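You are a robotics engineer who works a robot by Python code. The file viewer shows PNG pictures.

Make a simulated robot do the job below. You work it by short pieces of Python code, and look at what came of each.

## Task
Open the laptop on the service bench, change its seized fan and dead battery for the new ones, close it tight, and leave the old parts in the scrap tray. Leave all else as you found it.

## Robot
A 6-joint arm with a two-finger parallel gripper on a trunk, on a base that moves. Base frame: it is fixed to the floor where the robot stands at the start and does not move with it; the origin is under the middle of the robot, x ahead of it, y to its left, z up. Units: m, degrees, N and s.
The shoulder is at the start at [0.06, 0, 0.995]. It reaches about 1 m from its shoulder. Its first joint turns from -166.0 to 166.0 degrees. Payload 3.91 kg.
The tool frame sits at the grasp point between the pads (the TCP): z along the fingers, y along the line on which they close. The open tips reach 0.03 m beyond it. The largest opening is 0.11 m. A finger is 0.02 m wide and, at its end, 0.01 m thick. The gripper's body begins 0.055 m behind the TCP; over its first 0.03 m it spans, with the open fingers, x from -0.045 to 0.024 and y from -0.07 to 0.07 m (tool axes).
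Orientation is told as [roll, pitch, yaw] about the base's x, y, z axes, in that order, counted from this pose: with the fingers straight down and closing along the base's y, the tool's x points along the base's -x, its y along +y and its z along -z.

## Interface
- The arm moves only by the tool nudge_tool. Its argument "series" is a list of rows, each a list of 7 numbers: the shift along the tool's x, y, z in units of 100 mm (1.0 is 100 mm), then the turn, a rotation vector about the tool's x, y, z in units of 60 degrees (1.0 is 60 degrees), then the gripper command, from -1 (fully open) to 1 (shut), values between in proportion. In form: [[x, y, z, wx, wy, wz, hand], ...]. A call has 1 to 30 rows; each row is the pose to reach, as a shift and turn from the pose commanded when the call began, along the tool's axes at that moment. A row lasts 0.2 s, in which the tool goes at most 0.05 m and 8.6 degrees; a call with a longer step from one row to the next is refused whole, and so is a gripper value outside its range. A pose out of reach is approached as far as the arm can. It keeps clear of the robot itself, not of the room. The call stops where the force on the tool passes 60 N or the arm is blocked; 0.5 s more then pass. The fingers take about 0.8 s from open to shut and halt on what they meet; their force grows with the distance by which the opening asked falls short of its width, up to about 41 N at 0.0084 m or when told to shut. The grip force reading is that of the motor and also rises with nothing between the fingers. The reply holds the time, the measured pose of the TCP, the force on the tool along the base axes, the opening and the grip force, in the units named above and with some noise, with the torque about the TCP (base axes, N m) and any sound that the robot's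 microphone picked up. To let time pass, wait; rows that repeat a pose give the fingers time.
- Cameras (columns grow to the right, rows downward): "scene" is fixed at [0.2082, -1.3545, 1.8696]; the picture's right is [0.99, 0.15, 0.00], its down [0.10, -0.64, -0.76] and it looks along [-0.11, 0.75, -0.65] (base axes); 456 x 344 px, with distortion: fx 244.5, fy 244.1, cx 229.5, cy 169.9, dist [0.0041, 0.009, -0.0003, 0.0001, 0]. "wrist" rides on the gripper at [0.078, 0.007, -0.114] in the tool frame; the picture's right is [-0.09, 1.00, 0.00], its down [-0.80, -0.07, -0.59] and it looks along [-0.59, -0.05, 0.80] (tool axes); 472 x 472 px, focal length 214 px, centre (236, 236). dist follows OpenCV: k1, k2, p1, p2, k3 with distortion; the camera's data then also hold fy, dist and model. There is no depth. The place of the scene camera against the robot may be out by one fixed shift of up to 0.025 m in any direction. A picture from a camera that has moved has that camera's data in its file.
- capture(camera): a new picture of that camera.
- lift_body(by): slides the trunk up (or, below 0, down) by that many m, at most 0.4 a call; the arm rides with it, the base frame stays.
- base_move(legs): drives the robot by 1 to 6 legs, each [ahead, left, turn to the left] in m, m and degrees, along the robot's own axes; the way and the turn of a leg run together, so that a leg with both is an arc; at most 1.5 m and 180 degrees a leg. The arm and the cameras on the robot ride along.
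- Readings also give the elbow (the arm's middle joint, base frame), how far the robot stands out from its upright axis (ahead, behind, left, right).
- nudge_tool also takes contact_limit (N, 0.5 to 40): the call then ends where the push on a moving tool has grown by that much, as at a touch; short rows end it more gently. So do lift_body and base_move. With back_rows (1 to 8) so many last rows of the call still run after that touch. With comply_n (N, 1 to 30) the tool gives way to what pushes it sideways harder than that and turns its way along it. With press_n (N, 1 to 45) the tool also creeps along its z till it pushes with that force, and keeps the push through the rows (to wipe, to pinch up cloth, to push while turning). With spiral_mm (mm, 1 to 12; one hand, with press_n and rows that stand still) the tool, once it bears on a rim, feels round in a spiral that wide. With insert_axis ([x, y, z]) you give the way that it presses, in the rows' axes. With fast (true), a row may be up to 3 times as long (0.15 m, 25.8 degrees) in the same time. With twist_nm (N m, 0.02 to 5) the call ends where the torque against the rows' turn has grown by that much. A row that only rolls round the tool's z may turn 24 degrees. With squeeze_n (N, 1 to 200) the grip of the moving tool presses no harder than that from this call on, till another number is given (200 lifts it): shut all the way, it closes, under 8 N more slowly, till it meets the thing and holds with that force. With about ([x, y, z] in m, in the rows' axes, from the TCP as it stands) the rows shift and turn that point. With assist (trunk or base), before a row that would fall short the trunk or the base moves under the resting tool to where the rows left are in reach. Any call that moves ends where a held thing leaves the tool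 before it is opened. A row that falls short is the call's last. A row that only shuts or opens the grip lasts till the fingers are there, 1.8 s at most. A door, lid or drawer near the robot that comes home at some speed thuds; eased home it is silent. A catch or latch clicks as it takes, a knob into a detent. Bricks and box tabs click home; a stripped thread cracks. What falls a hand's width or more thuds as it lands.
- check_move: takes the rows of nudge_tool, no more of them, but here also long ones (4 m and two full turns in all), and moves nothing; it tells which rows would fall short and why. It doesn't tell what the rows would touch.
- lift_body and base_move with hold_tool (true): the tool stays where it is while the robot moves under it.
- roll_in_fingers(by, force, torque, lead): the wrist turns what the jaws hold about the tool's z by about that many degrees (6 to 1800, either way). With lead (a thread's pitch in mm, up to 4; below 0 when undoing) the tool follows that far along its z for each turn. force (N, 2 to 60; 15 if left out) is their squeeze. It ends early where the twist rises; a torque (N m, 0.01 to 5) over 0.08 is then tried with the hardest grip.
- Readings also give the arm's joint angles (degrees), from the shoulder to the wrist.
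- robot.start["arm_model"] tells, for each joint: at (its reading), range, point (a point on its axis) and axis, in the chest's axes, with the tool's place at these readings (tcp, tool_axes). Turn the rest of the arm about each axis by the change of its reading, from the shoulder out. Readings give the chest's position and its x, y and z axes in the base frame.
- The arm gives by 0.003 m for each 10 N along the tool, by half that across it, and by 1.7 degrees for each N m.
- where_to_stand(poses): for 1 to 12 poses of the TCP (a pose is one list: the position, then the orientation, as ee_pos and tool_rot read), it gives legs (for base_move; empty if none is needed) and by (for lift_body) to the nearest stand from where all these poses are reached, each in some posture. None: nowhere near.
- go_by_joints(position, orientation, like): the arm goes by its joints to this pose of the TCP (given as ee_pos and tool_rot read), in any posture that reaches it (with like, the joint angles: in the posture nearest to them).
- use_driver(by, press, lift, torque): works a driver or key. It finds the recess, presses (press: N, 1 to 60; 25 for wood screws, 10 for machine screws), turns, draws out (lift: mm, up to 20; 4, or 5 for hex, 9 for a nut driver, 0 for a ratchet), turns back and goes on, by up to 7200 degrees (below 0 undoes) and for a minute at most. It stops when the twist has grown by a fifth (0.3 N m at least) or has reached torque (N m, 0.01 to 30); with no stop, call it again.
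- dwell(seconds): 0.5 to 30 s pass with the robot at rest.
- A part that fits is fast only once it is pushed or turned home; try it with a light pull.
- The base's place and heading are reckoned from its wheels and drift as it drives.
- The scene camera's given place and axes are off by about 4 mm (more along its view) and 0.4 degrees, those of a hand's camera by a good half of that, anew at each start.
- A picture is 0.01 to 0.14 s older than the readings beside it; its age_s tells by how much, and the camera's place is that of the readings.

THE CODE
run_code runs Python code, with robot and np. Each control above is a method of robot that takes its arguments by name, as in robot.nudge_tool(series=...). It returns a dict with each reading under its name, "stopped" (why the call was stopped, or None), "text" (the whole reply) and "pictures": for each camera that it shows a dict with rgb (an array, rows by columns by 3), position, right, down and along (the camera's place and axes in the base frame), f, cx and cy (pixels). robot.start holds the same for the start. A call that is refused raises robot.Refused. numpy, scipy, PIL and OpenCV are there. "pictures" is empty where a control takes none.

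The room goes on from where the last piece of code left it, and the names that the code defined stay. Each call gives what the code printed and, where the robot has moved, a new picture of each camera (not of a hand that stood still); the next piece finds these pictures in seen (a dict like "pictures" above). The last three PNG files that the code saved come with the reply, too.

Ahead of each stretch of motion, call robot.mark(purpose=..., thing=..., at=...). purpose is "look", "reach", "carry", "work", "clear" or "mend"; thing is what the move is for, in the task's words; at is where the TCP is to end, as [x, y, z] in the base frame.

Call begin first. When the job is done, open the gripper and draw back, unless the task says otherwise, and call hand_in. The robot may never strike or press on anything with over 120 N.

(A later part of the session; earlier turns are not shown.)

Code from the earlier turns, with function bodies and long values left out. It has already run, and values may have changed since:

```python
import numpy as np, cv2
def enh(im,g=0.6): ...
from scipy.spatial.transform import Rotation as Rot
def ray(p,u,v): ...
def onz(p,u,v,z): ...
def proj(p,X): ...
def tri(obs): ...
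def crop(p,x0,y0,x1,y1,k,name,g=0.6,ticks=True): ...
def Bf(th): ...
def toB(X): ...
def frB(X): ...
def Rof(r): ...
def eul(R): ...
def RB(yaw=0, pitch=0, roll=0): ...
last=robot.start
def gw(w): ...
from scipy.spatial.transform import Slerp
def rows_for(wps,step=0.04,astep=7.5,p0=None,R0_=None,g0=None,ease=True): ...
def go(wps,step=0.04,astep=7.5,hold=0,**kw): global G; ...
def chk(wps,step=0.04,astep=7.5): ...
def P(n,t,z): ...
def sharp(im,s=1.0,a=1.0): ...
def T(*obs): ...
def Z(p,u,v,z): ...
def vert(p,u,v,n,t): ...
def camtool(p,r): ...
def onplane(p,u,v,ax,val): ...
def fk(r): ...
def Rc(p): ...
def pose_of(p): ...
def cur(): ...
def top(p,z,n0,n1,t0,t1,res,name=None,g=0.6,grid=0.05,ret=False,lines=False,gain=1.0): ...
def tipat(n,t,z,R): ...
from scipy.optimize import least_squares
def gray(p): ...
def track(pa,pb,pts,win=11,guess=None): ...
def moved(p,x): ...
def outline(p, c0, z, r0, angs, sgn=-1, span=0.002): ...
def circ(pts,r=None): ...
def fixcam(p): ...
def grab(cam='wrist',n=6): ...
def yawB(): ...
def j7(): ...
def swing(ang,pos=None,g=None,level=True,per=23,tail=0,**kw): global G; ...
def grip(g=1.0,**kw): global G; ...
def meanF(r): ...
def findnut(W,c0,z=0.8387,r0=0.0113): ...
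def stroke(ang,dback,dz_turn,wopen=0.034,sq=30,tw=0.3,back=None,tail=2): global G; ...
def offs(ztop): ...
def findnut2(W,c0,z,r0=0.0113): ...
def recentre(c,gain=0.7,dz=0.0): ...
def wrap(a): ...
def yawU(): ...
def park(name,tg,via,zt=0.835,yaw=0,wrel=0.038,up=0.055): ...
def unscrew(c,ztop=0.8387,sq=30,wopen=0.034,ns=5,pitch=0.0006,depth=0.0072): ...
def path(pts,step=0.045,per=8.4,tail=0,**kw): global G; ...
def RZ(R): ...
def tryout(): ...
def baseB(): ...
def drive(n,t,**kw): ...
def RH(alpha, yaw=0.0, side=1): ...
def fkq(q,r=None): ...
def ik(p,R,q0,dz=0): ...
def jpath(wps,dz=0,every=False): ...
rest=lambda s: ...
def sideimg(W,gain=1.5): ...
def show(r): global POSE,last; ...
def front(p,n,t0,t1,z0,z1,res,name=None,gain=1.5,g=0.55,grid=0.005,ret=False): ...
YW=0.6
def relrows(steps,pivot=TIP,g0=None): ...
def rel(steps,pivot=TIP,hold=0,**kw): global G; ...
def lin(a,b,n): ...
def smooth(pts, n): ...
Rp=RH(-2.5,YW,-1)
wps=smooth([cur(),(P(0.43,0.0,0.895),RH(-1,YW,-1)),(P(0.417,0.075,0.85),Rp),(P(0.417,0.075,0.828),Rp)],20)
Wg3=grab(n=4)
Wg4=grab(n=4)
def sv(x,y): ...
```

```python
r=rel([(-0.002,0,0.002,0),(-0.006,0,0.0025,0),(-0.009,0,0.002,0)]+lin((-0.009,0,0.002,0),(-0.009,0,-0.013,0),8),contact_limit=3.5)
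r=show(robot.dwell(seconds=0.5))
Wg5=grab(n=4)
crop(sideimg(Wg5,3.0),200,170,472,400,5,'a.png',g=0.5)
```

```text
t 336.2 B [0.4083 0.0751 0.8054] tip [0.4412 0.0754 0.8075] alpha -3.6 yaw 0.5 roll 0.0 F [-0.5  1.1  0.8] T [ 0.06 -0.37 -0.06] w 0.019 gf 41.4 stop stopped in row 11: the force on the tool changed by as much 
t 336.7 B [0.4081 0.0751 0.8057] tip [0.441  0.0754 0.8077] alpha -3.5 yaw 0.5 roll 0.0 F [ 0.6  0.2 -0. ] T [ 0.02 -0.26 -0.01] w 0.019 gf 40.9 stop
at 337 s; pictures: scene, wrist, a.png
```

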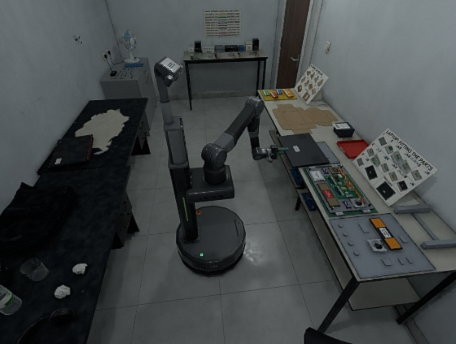

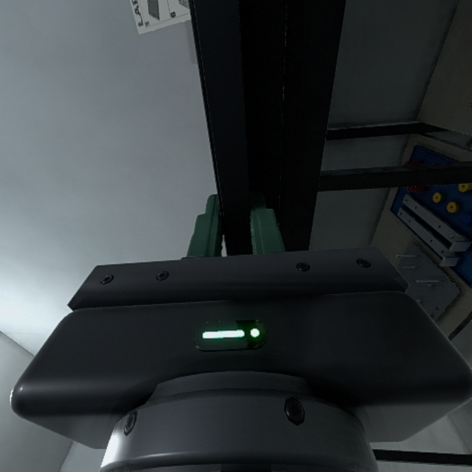

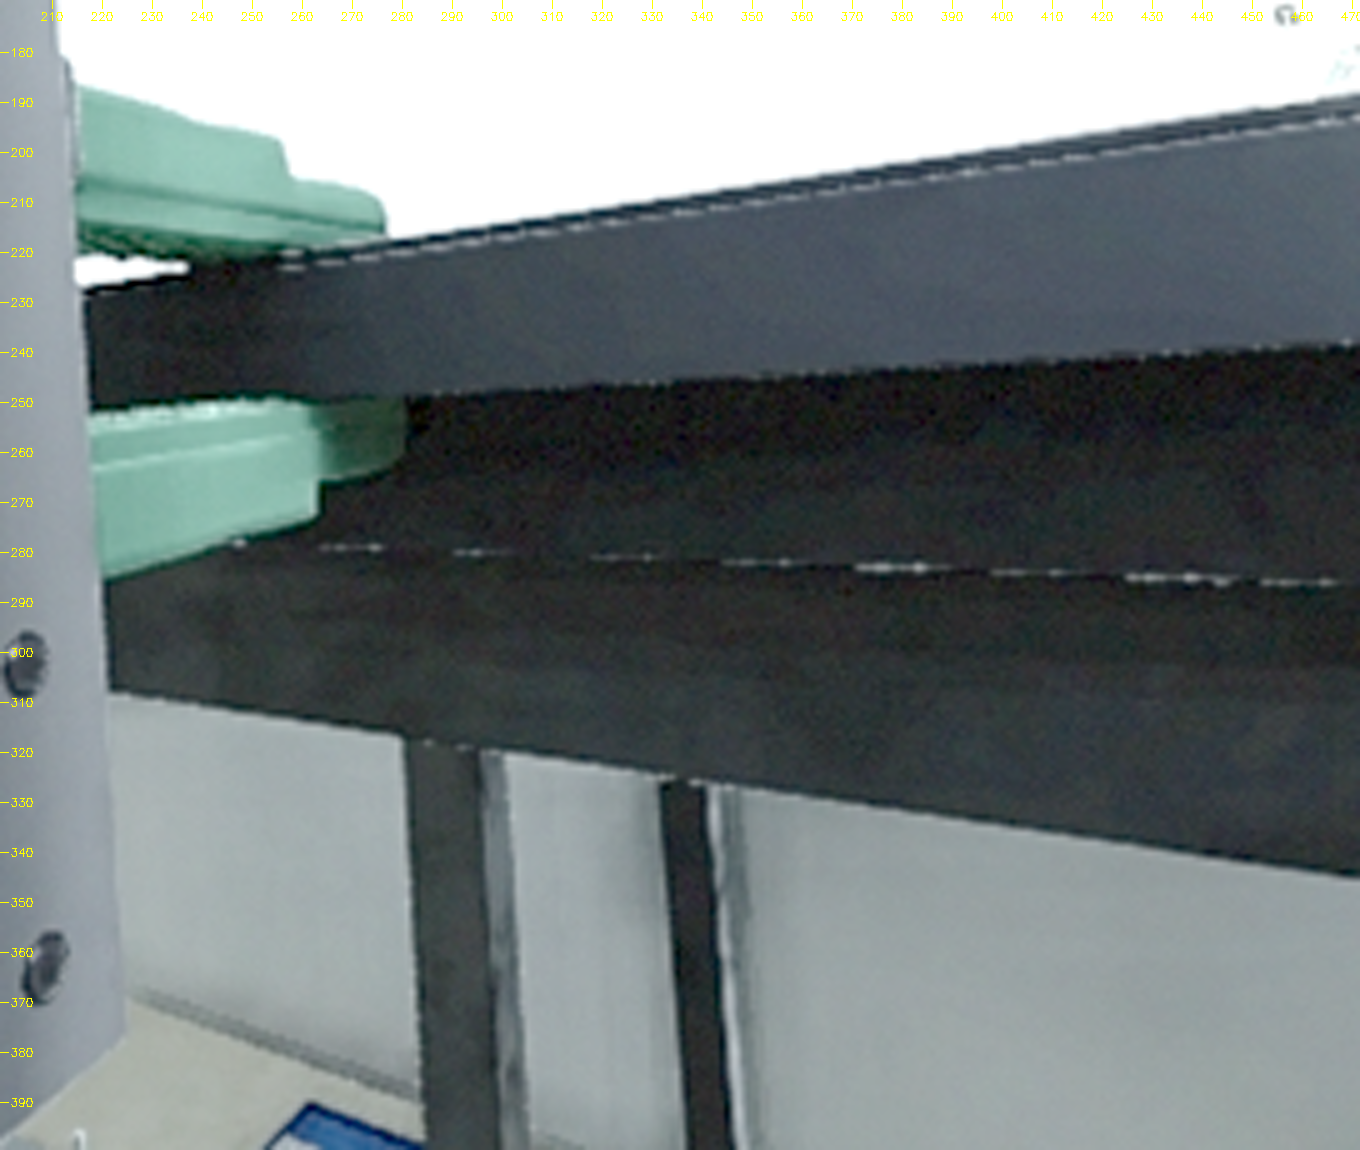

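```python
PARK=cur(); PARKq=list(last['joint angles']); PARKbase=list(last['robot x, y, heading'])
robot.mark(purpose='clear',thing='laptop cover',at=list(P(0.355,0.075,0.805)))
r=rel([(0,0,0,0,gw(0.036))]+lin((0,0,0,0),(-0.055,0,-0.002,0),3),hold=1)
Wg6=grab(n=4)
crop(sideimg(Wg6,2.0),200,170,472,400,5,'a.png',g=0.5)
Sg=grab('scene',12)
crop(Sg,270,120,400,230,10,'b.png')
top(Sg,0.815,0.42,0.82,-0.6,0.0,0.0005,'c.png')
```

```text
t 338.2 B [0.3542 0.0762 0.8027] tip [0.3872 0.0765 0.804 ] alpha -2.3 yaw 0.5 roll -0.2 F [0.2 0.  0.3] T [ 0.02 -0.02 -0.02] w 0.0359 gf 0.1 stop
at 338 s; pictures: scene, wrist, a.png, b.png, c.png
```

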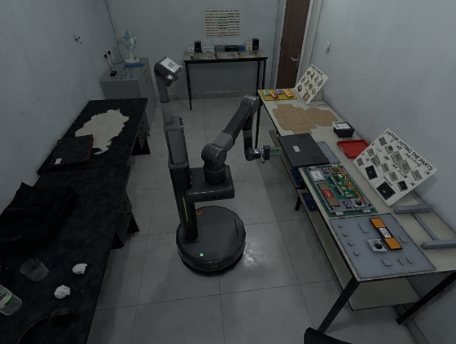

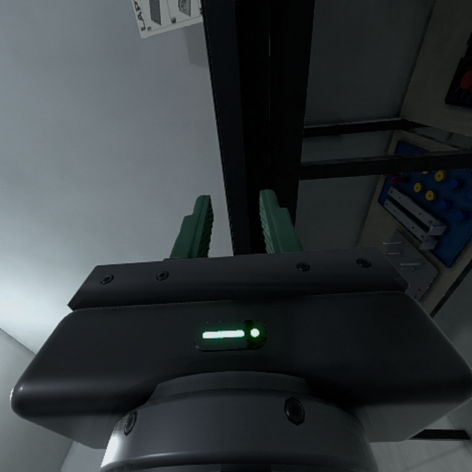

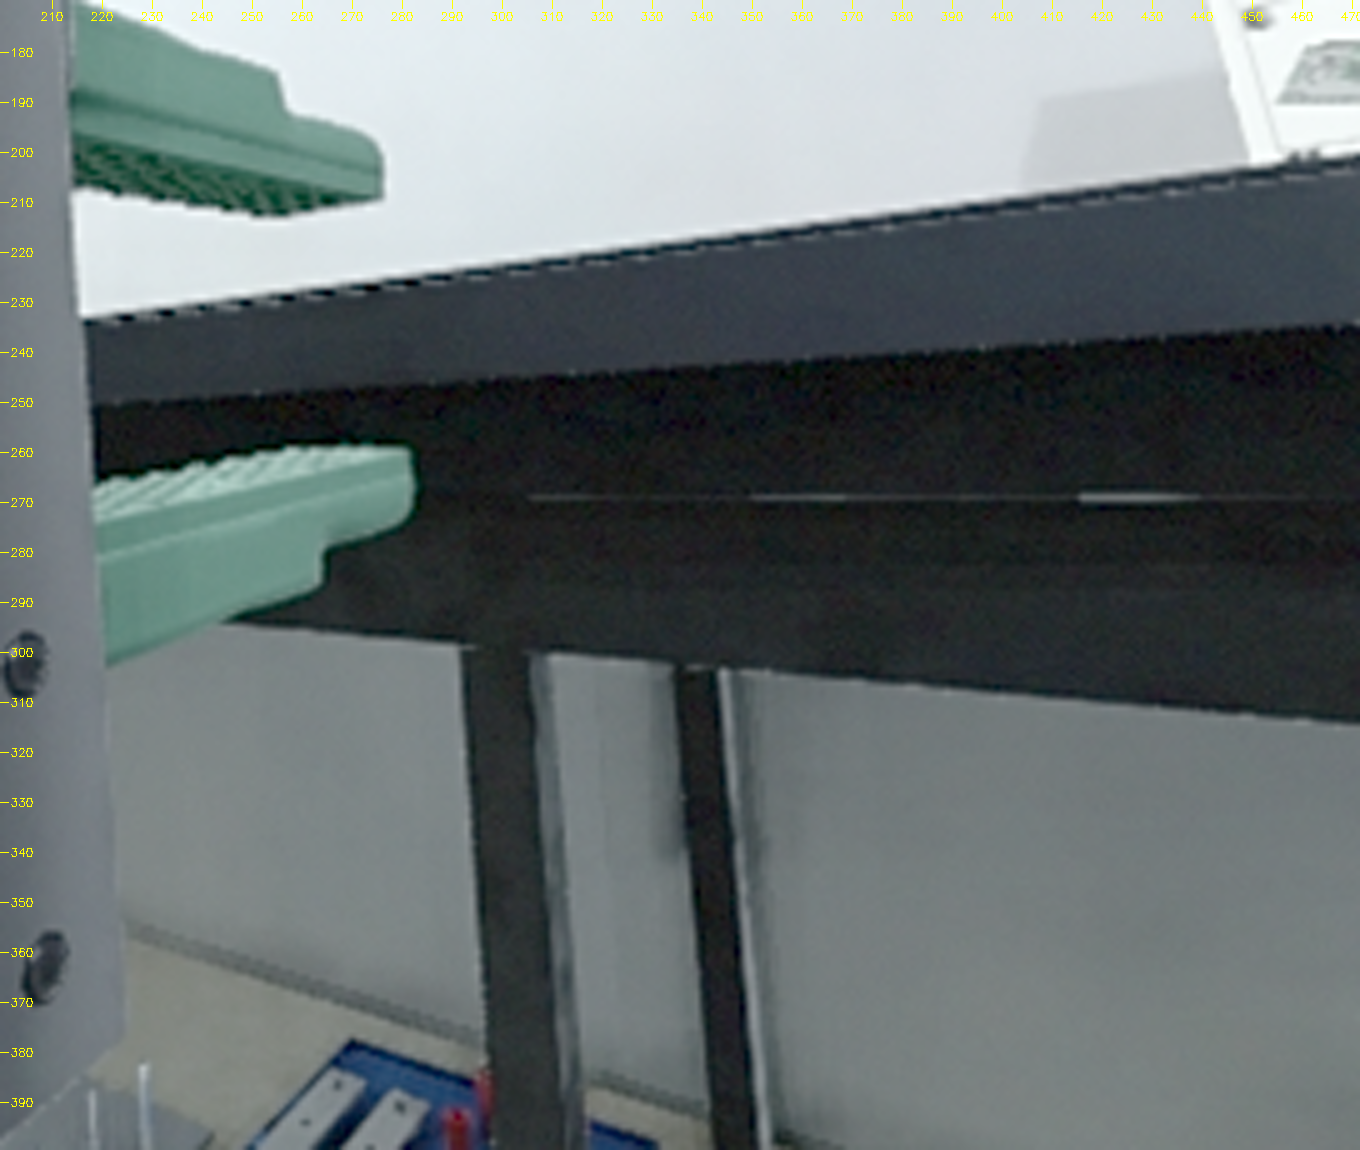

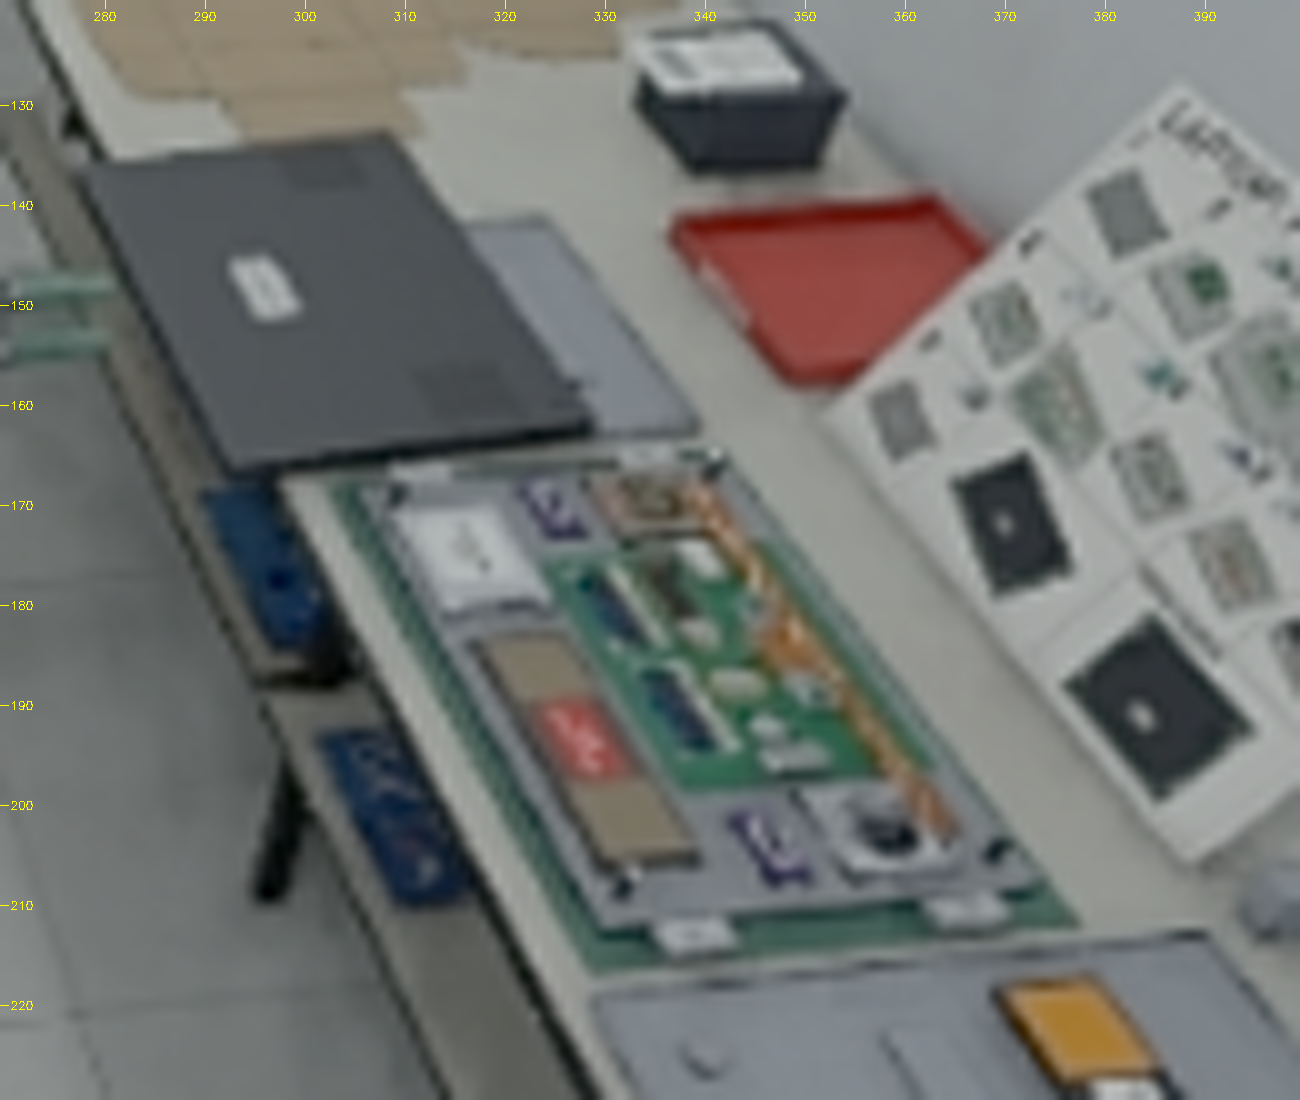

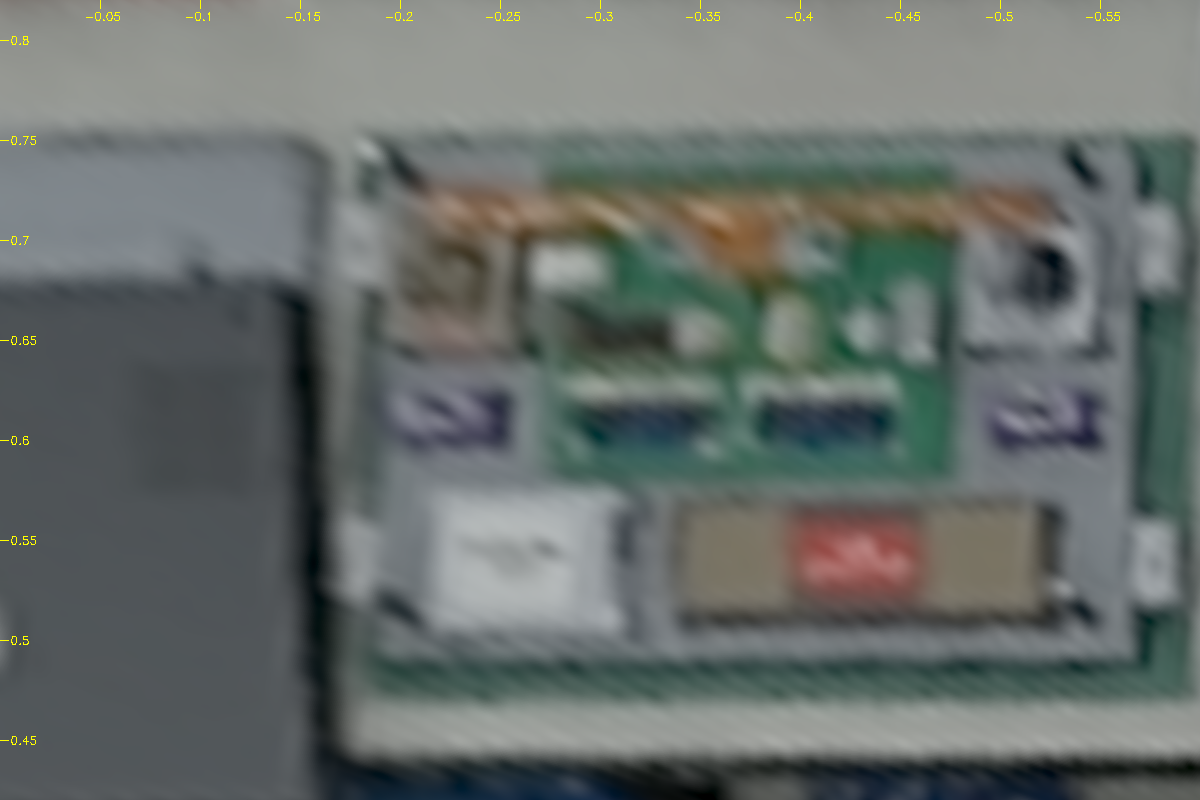

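```python
b,h=baseB(); print(b,h)
NB=np.array([0.135,-0.20])
tp=P(0.635-(NB[0]-b[0]),-0.34-(NB[1]-b[1]),0.985); tR=RB(0,0)
qt,e=ik(tp,tR,[10,20,0,100,0,60,-10]); print(np.round(qt,1),e)
q0=np.array(last['joint angles'])
for a in np.linspace(0,1,11):
    p,R=fkq(q0+(qt-q0)*a); print(np.round(toB(p+R[:,2]*0.03),3),end=' ')
```

```text
[-0.18307163 -0.17424909] 1.75
[ 12.   27.8   0.   89.2   0.   63.  -10.2] 6.66732576691627e-09
[0.386 0.075 0.807] [0.428 0.064 0.795] [0.459 0.049 0.79 ] [0.481 0.028 0.791] [ 0.493 -0.001  0.799] [ 0.494 -0.039  0.812] [ 0.484 -0.085  0.829] [ 0.461 -0.139  0.852] [ 0.426 -0.197  0.88 ] [ 0.378 -0.257  0.914] [ 0.317 -0.314  0.955]
at 338 s; pictures: none, as the robot has not moved
```

```python
mp,mR=P(0.33,-0.12,0.95),RH(15,0,-1)
jpath([(P(0.345,0.04,0.86),RH(3,0,-1)),(mp,mR)])
qm,e=ik(mp,mR,[-10,45,0,120,10,-60,-90])
for a in np.linspace(0,1,11):
    p,R=fkq(qm+(qt-qm)*a); print(np.round(toB(p+R[:,2]*0.03),3),end=' ')
```

```text
[0.345 0.04  0.86 ] [-45.  62. 107.  48. -79. -99.] maxstep 6.1 0.0
[ 0.33 -0.12  0.95] [-22.  36. 126.  28. -59. -99.] maxstep 6.2 0.0
[ 0.359 -0.12   0.942] [ 0.376 -0.122  0.921] [ 0.389 -0.127  0.905] [ 0.398 -0.135  0.894] [ 0.402 -0.149  0.887] [ 0.401 -0.167  0.885] [ 0.395 -0.19   0.888] [ 0.383 -0.218  0.896] [ 0.367 -0.248  0.91 ] [ 0.344 -0.281  0.929] [ 0.317 -0.314  0.955]
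at 338 s; pictures: none, as the robot has not moved
```

```python
robot.mark(purpose='reach',thing='dead battery',at=list(P(0.635,-0.34,0.985)))
r=go([(P(0.345,0.04,0.86),RH(3,0,-1),gw(0.08)),(mp,mR)],step=0.045)
r=show(robot.go_by_joints(position=[float(x) for x in tp],orientation=[float(x) for x in eul(tR)],like=[float(x) for x in qt]))
r=drive(*NB)
X1=grab(n=10)
top(X1,0.818,0.47,0.80,-0.56,-0.11,0.0003,'a.png',grid=0.02,gain=1.3)
```

```text
t 340.7 B [ 0.3303 -0.1202  0.9494] tip [ 0.3622 -0.1203  0.941 ] alpha 14.7 yaw -0.2 roll -0.1 F [ 0.2 -1.6  0.9] T [0.   0.01 0.  ] w 0.0796 gf 0.2 stop 
t 344.5 B [ 0.3188 -0.3152  0.9856] rotB [0.1, 0.1, 0.1] F [0.6 0.4 0.5] T [ 0.01 -0.01 -0.02] w 0.0796 gf 0.1 stop 
t 347.0 B [ 0.6442 -0.3375  0.985 ] rotB [0.1, 0.1, 0.3] F [0.4 0.5 0.6] T [ 0.01 -0.02  0.02] w 0.0796 gf 0.0 stop 
base (array([ 0.14609898, -0.19778288]), np.float64(2.1499999999999986))
at 347 s; pictures: scene, wrist, a.png
```

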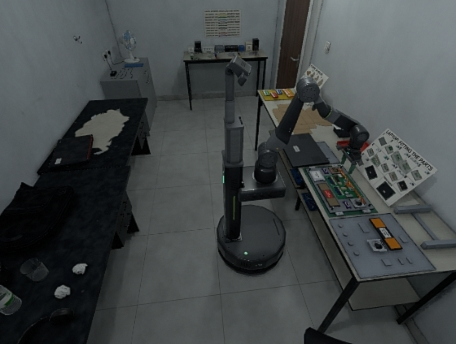

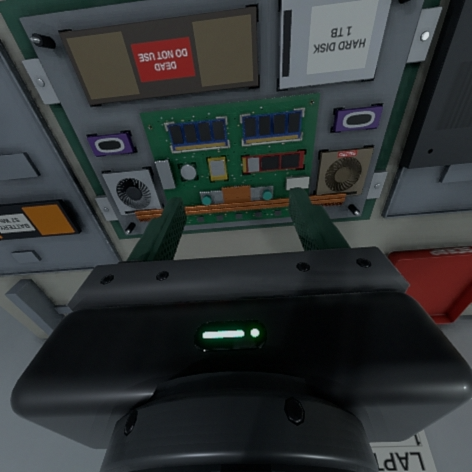

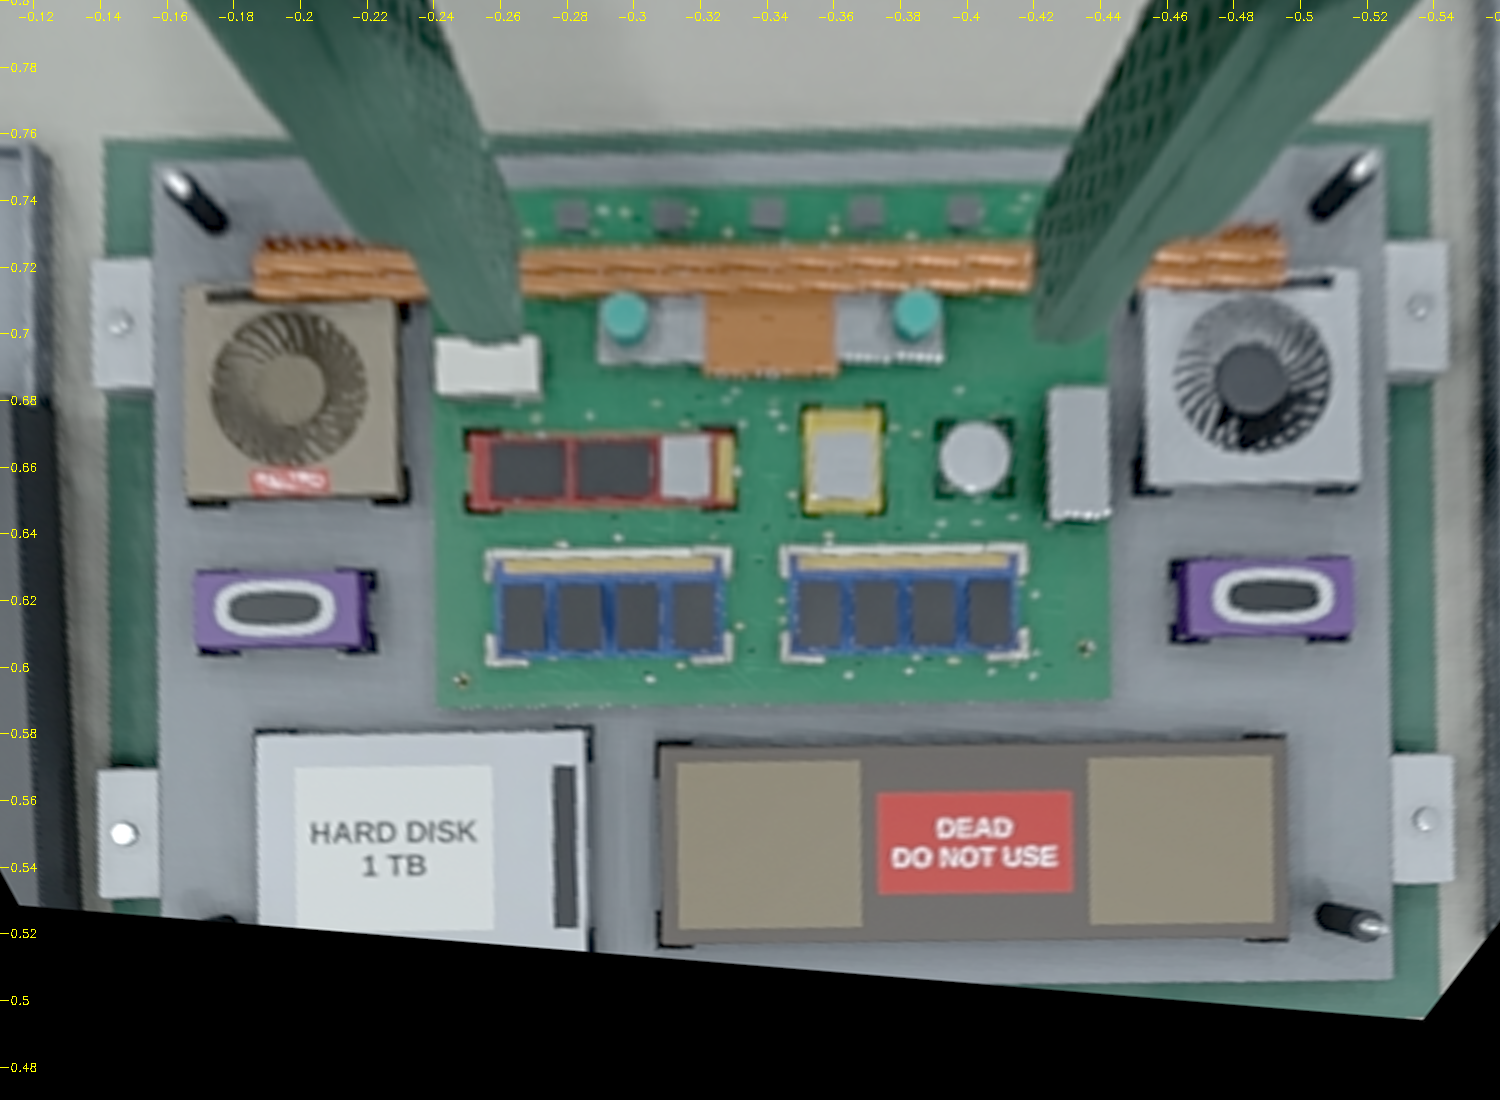

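```python
robot.mark(purpose='reach',thing='dead battery',at=list(P(0.5475,-0.415,0.847)))
r=path([(P(0.5475,-0.415,0.885),90.5,gw(0.068))],tail=1)
X2=grab(n=10)
crop(X2['rgb']*1.3,60,40,412,280,4,'a.png',g=0.6)
top(X2,0.819,0.48,0.66,-0.54,-0.28,0.0002,'b.png',grid=0.01,gain=1.3)
crop(X1['rgb']*1.3,30,0,290,160,5.5,'c.png',g=0.6)
```

```text
t 349.7 B [ 0.5451 -0.4158  0.8852] rotB [0.3, -0.1, 90.6] F [ 0.9  0.1 -0.4] T [-0.02 -0.02 -0.06] w 0.0676 gf 0.1 stop
at 350 s; pictures: scene, wrist, a.png, b.png, c.png
```

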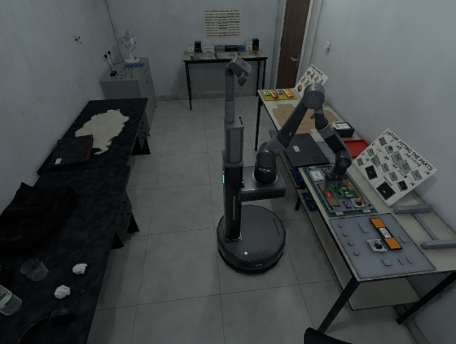

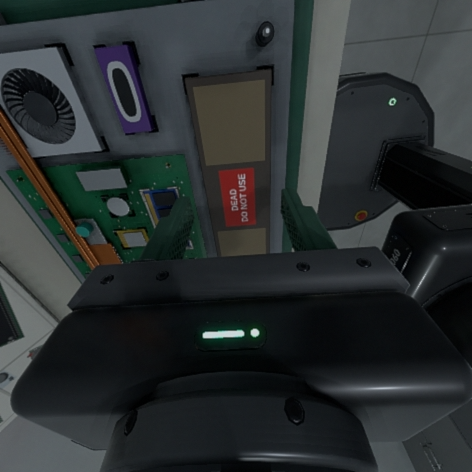

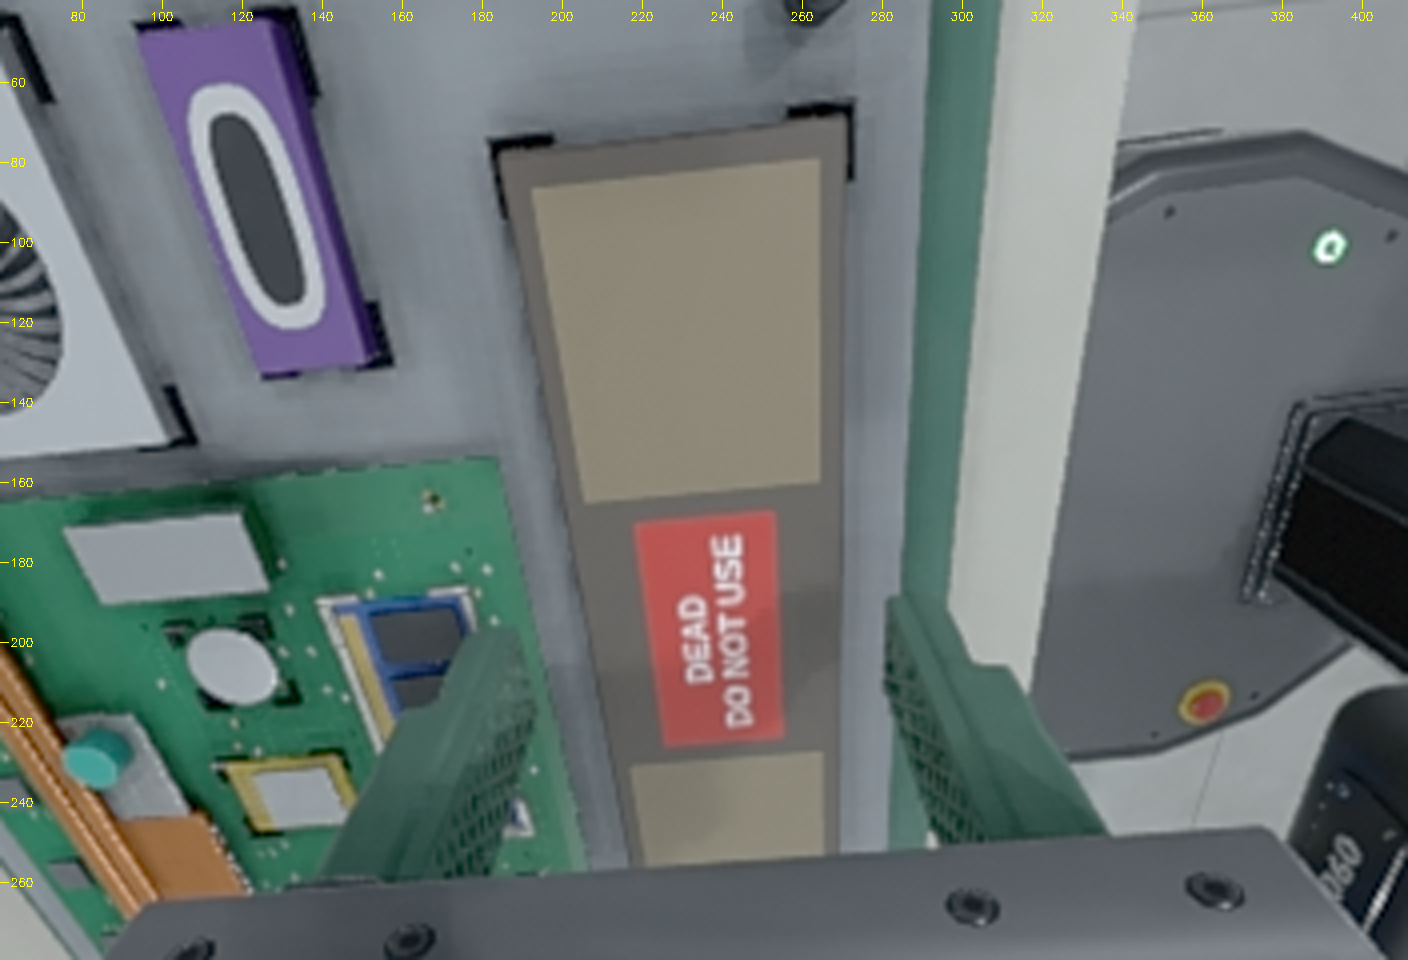

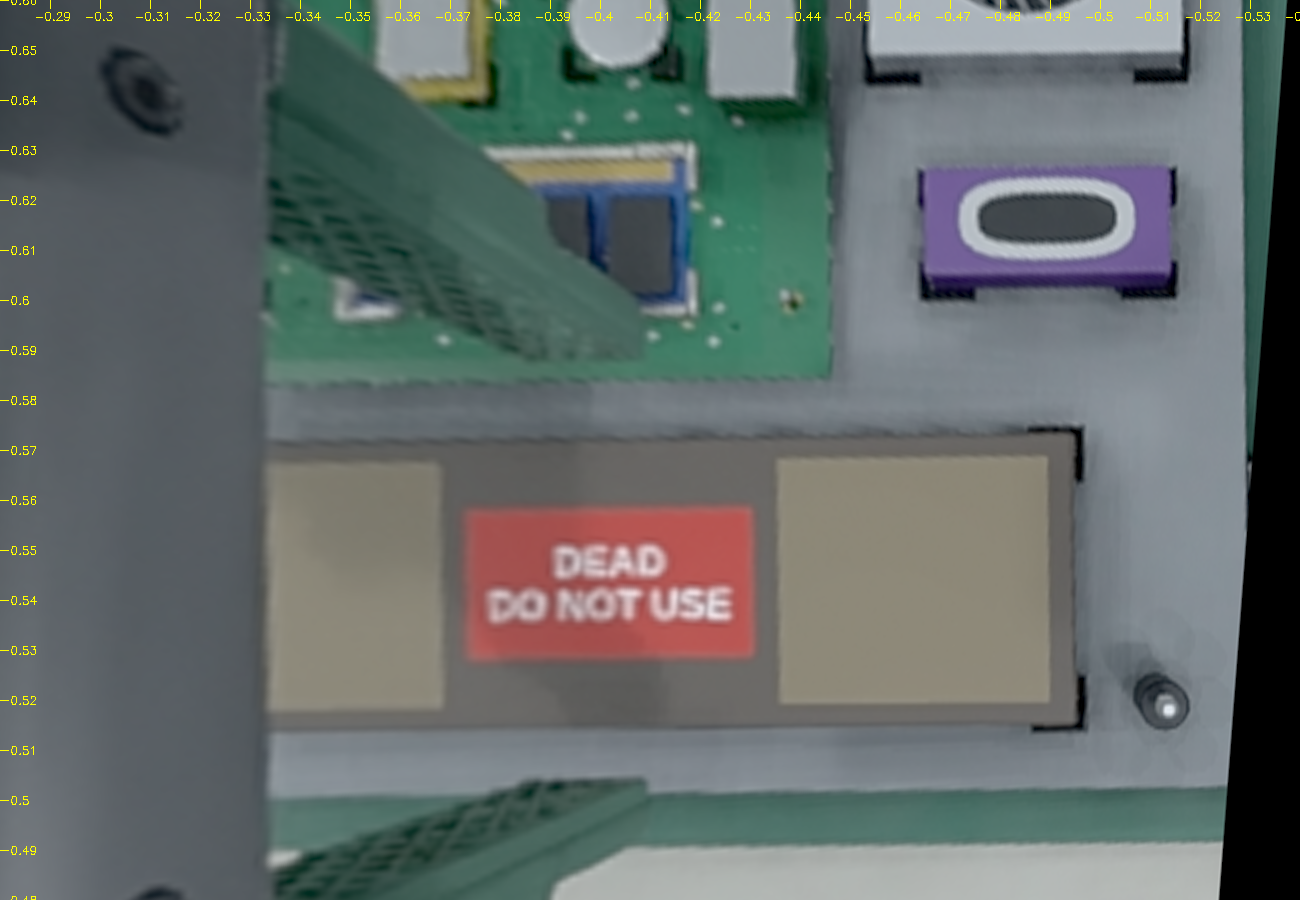

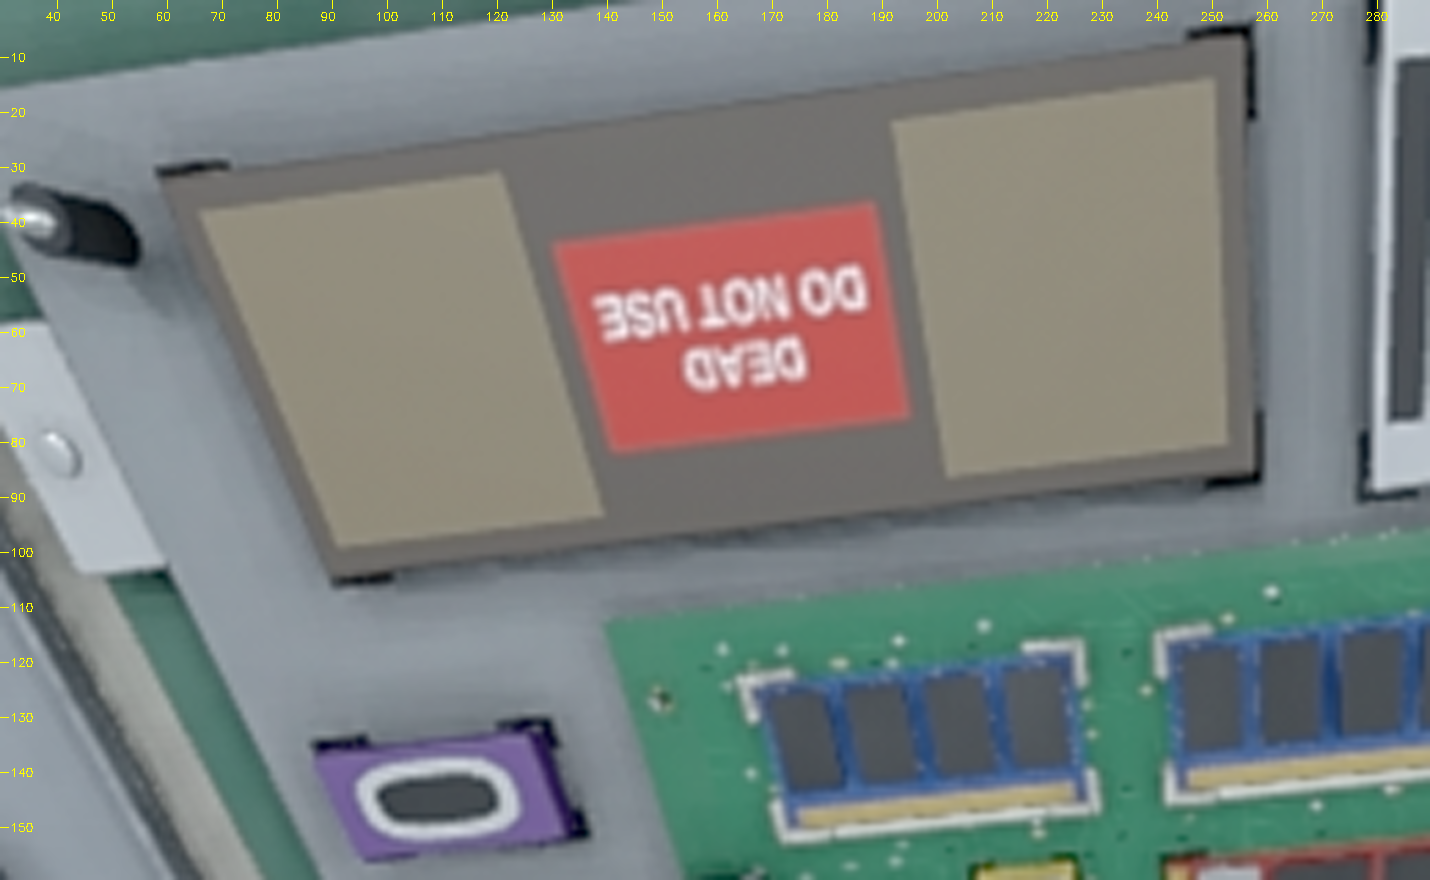

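```python
def bundle(views,tracks,zfix={},sp=0.0013,sr=0.0022,spx=0.3,fixed0=False):
    """tracks: name -> {view index:(u,v)}"""
    names=list(tracks); X0=[]
    for k in names:
        ob=[(views[i],u+.5,v+.5) for i,(u,v) in tracks[k].items()]
        X0.append(tri(ob)[0] if len(ob)>1 and k not in zfix else onz(*ob[0],zfix.get(k,0.82)))
    nv=len(views)
    def f(x):
        vs=[moved(v,x[6*i:6*i+6]) for i,v in enumerate(views)]; X=x[6*nv:].reshape(-1,3); out=[]
        for j,k in enumerate(names):
            for i,uv in tracks[k].items(): out+=list((proj(vs[i],X[j])-.5-uv)/spx)
            if k in zfix: out.append((X[j,2]-zfix[k])/0.0002)
        for i in range(nv):
            s=0.01 if (fixed0 and i==0) else 1
            out+=list(x[6*i:6*i+3]/sp/s)+list(x[6*i+3:6*i+6]/sr/s)
        return np.array(out)
    s=least_squares(f,np.r_[np.zeros(6*nv),np.ravel(X0)],x_scale=0.001,loss='soft_l1')
    vs=[moved(v,s.x[6*i:6*i+6]) for i,v in enumerate(views)]; X=s.x[6*nv:].reshape(-1,3)
    for i in range(nv): print('view',i,np.round(toB(s.x[6*i:6*i+3])*1000,1),np.round(np.degrees(s.x[6*i+3:6*i+6]),2))
    out={}
    for j,k in enumerate(names):
        out[k]=toB(X[j]); print(k,np.round(out[k],4),np.round([np.linalg.norm(proj(vs[i],X[j])-.5-uv) for i,uv in tracks[k].items()],1))
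    return vs,out
crop(X1['rgb']*1.3,90,140,290,250,7,'a.png',g=0.6)
crop(X2['rgb']*1.3,0,0,300,170,4.6,'b.png',g=0.6)
tr={'l1':{0:(130,43.7),1:(253,167.2)},'l2':{0:(141,82),1:(218,170.3)},'l3':{0:(195,75.3),1:(225.5,226)},'l4':{0:(188.5,36.2),1:(255.3,223.7)},
'c1':{0:(66,38),1:(264.3,79)},'c2':{0:(90.7,99),1:(192.3,86.3)},'c3':{0:(139.3,93.3),1:(205.5,165)},'c4':{0:(120.7,31),1:(264.3,160)},
'mb':{0:(139.5,112.3),1:(184,153.8)},'hole':{0:(149.7,126.7),1:(167.3,164.5)},'br':{0:(90,106),1:(181.3,74.8)},'br2':{0:(58,30),1:(272.7,64.8)},
'd1':{0:(161,117.7),1:(181.2,181.7)},'d2':{0:(172,118),1:(173.2,181)},'spk':{0:(86.7,136.5),1:(128,43.5)},'spk2':{0:(96,156),1:(94.2,46.7)},'stud':{0:(34,39.5),1:(266,31)}}
vs,pts=bundle([X1,X2],tr)
```

```text
view 0 [-1.8  0.8 -0.8] [ 0.05  0.03 -0.08]
view 1 [ 1.8 -0.8  0.8] [-0.02 -0.01  0.04]
l1 [ 0.5305 -0.4305  0.8168] [0.1 0.1]
l2 [ 0.5608 -0.4302  0.8167] [0.2 0.2]
l3 [ 0.5602 -0.3721  0.8165] [0.  0.1]
l4 [ 0.5298 -0.3724  0.8164] [0. 0.]
c1 [ 0.5212 -0.4907  0.8163] [0.1 0.1]
c2 [ 0.5711 -0.4904  0.8171] [0.2 0.1]
c3 [ 0.5706 -0.4355  0.8168] [0. 0.]
c4 [ 0.5209 -0.4359  0.8169] [0. 0.]
mb [ 0.5886 -0.4442  0.8099] [0.2 0.1]
hole [ 0.6045 -0.4368  0.8114] [0.1 0.1]
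br [ 0.578  -0.4974  0.8125] [0.3 0.1]
br2 [ 0.5146 -0.498   0.8118] [0.4 0.4]
d1 [ 0.5961 -0.4204  0.8114] [0. 0.]
d2 [ 0.6085 -0.4149  0.7938] [8.2 0.5]
spk [ 0.6082 -0.5158  0.8141] [0. 0.]
spk2 [ 0.6314 -0.5162  0.8123] [0.4 0.1]
stud [ 0.5218 -0.5132  0.8295] [0.2 0.1]
at 350 s; pictures: a.png, b.png
```

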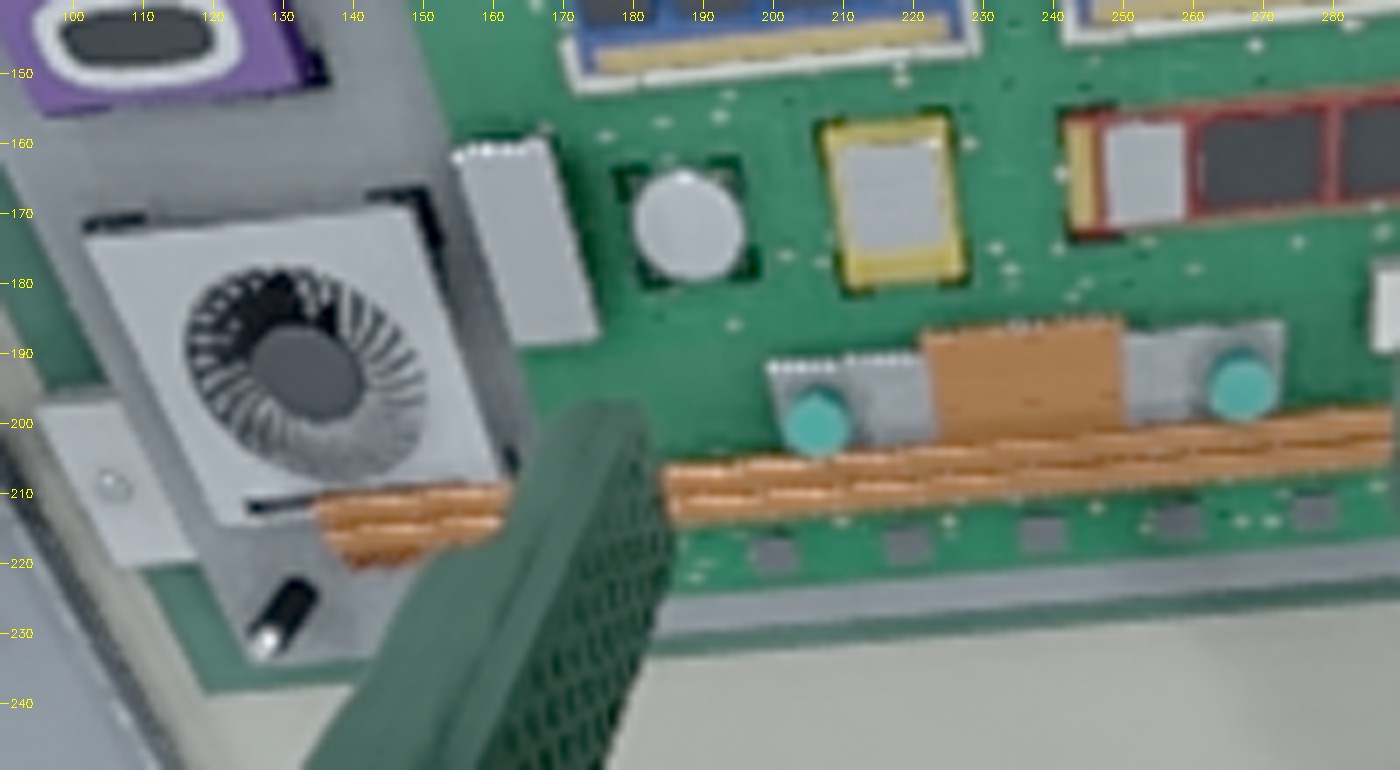

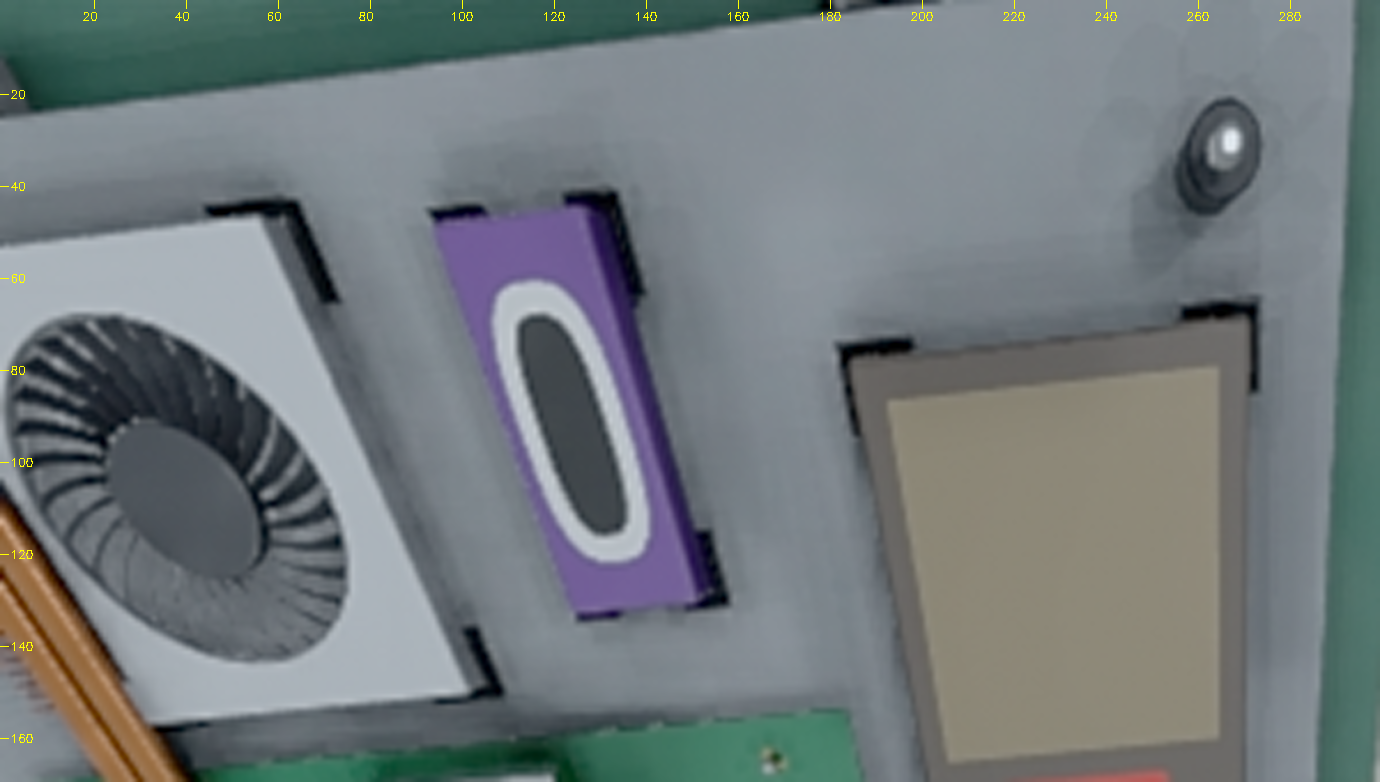

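```python
cb=(0.5438,-0.424)
r=path([(P(*cb,0.862),0.1,gw(0.0635),0.012),(P(*cb,0.849),0.1,None,0.007),(P(*cb,0.841),0.1,None,0.003)],contact_limit=4)
X3=grab(n=4)
crop(X3['rgb']*1.3,140,40,340,260,5,'a.png',g=0.6)
```

```text
t 352.0 B [ 0.5435 -0.4235  0.843 ] rotB [-0.0, -0.1, 90.6] F [-0.8 -0.2  3. ] T [-0.    0.09  0.  ] w 0.0635 gf 0.4 stop
at 352 s; pictures: scene, wrist, a.png
```

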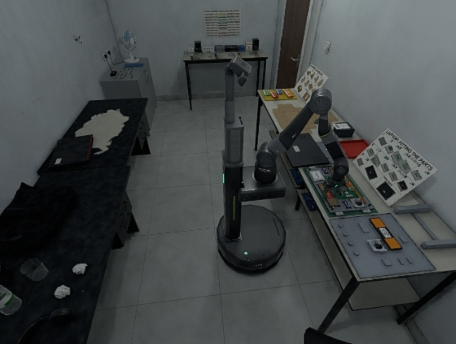

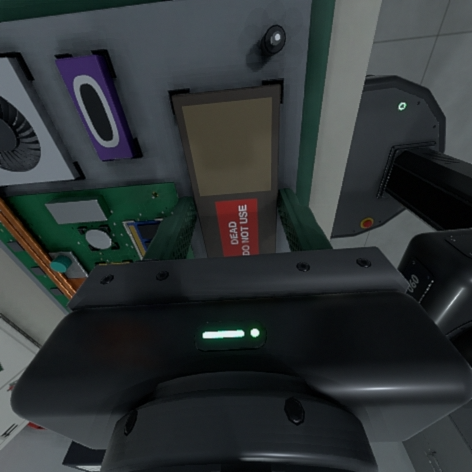

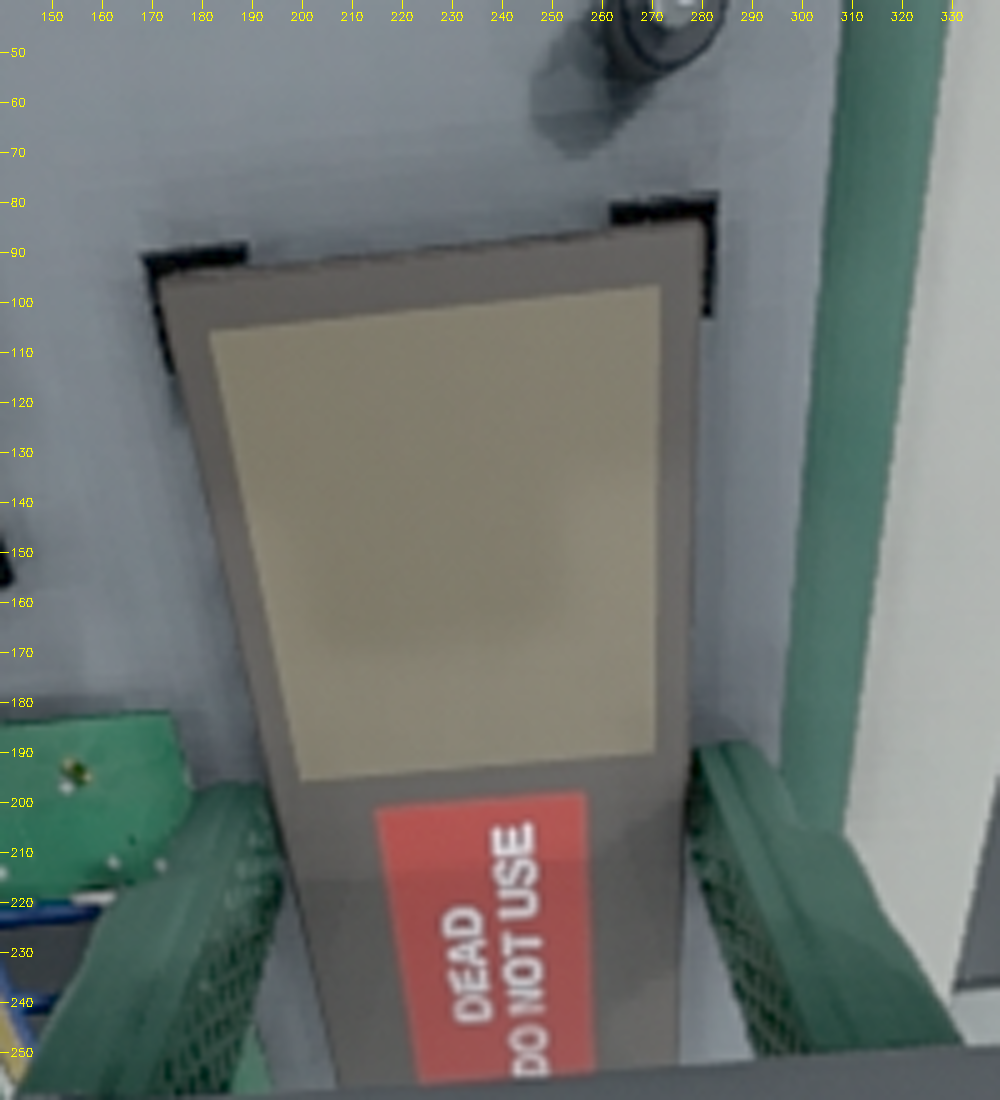

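```python
r=rel([(0,0,0.0017,0),(0,0,0.0017,0,1.0)],squeeze_n=200)
XB=grab(n=8); PB=cur()
robot.mark(purpose='work',thing='dead battery',at=list(P(*cb,0.87)))
r=rel(lin((0,0,0,0),(0,0,0.014,0),6)+lin((0,0,0.014,0),(0,0,0.03,0),2),contact_limit=30,hold=2)
X4=grab(n=4)
crop(np.hstack([W['rgb'][40:260,140:340] for W in (XB,X4)])*1.3,0,0,400,220,3.6,'a.png',g=0.6,ticks=False)
```

```text
t 353.1 B [ 0.5435 -0.4237  0.8428] rotB [-0.1, -0.2, 91.2] F [-0.3 -0.6  1.4] T [-0.4   0.13 -0.05] w 0.0593 gf 40.8 stop 
t 355.6 B [ 0.5441 -0.4235  0.8729] rotB [-0.1, -0.1, 91.1] F [ 0.3  0.8 -2.7] T [-0.05 -0.01 -0.01] w 0.0595 gf 40.6 stop
at 356 s; pictures: scene, wrist, a.png
```

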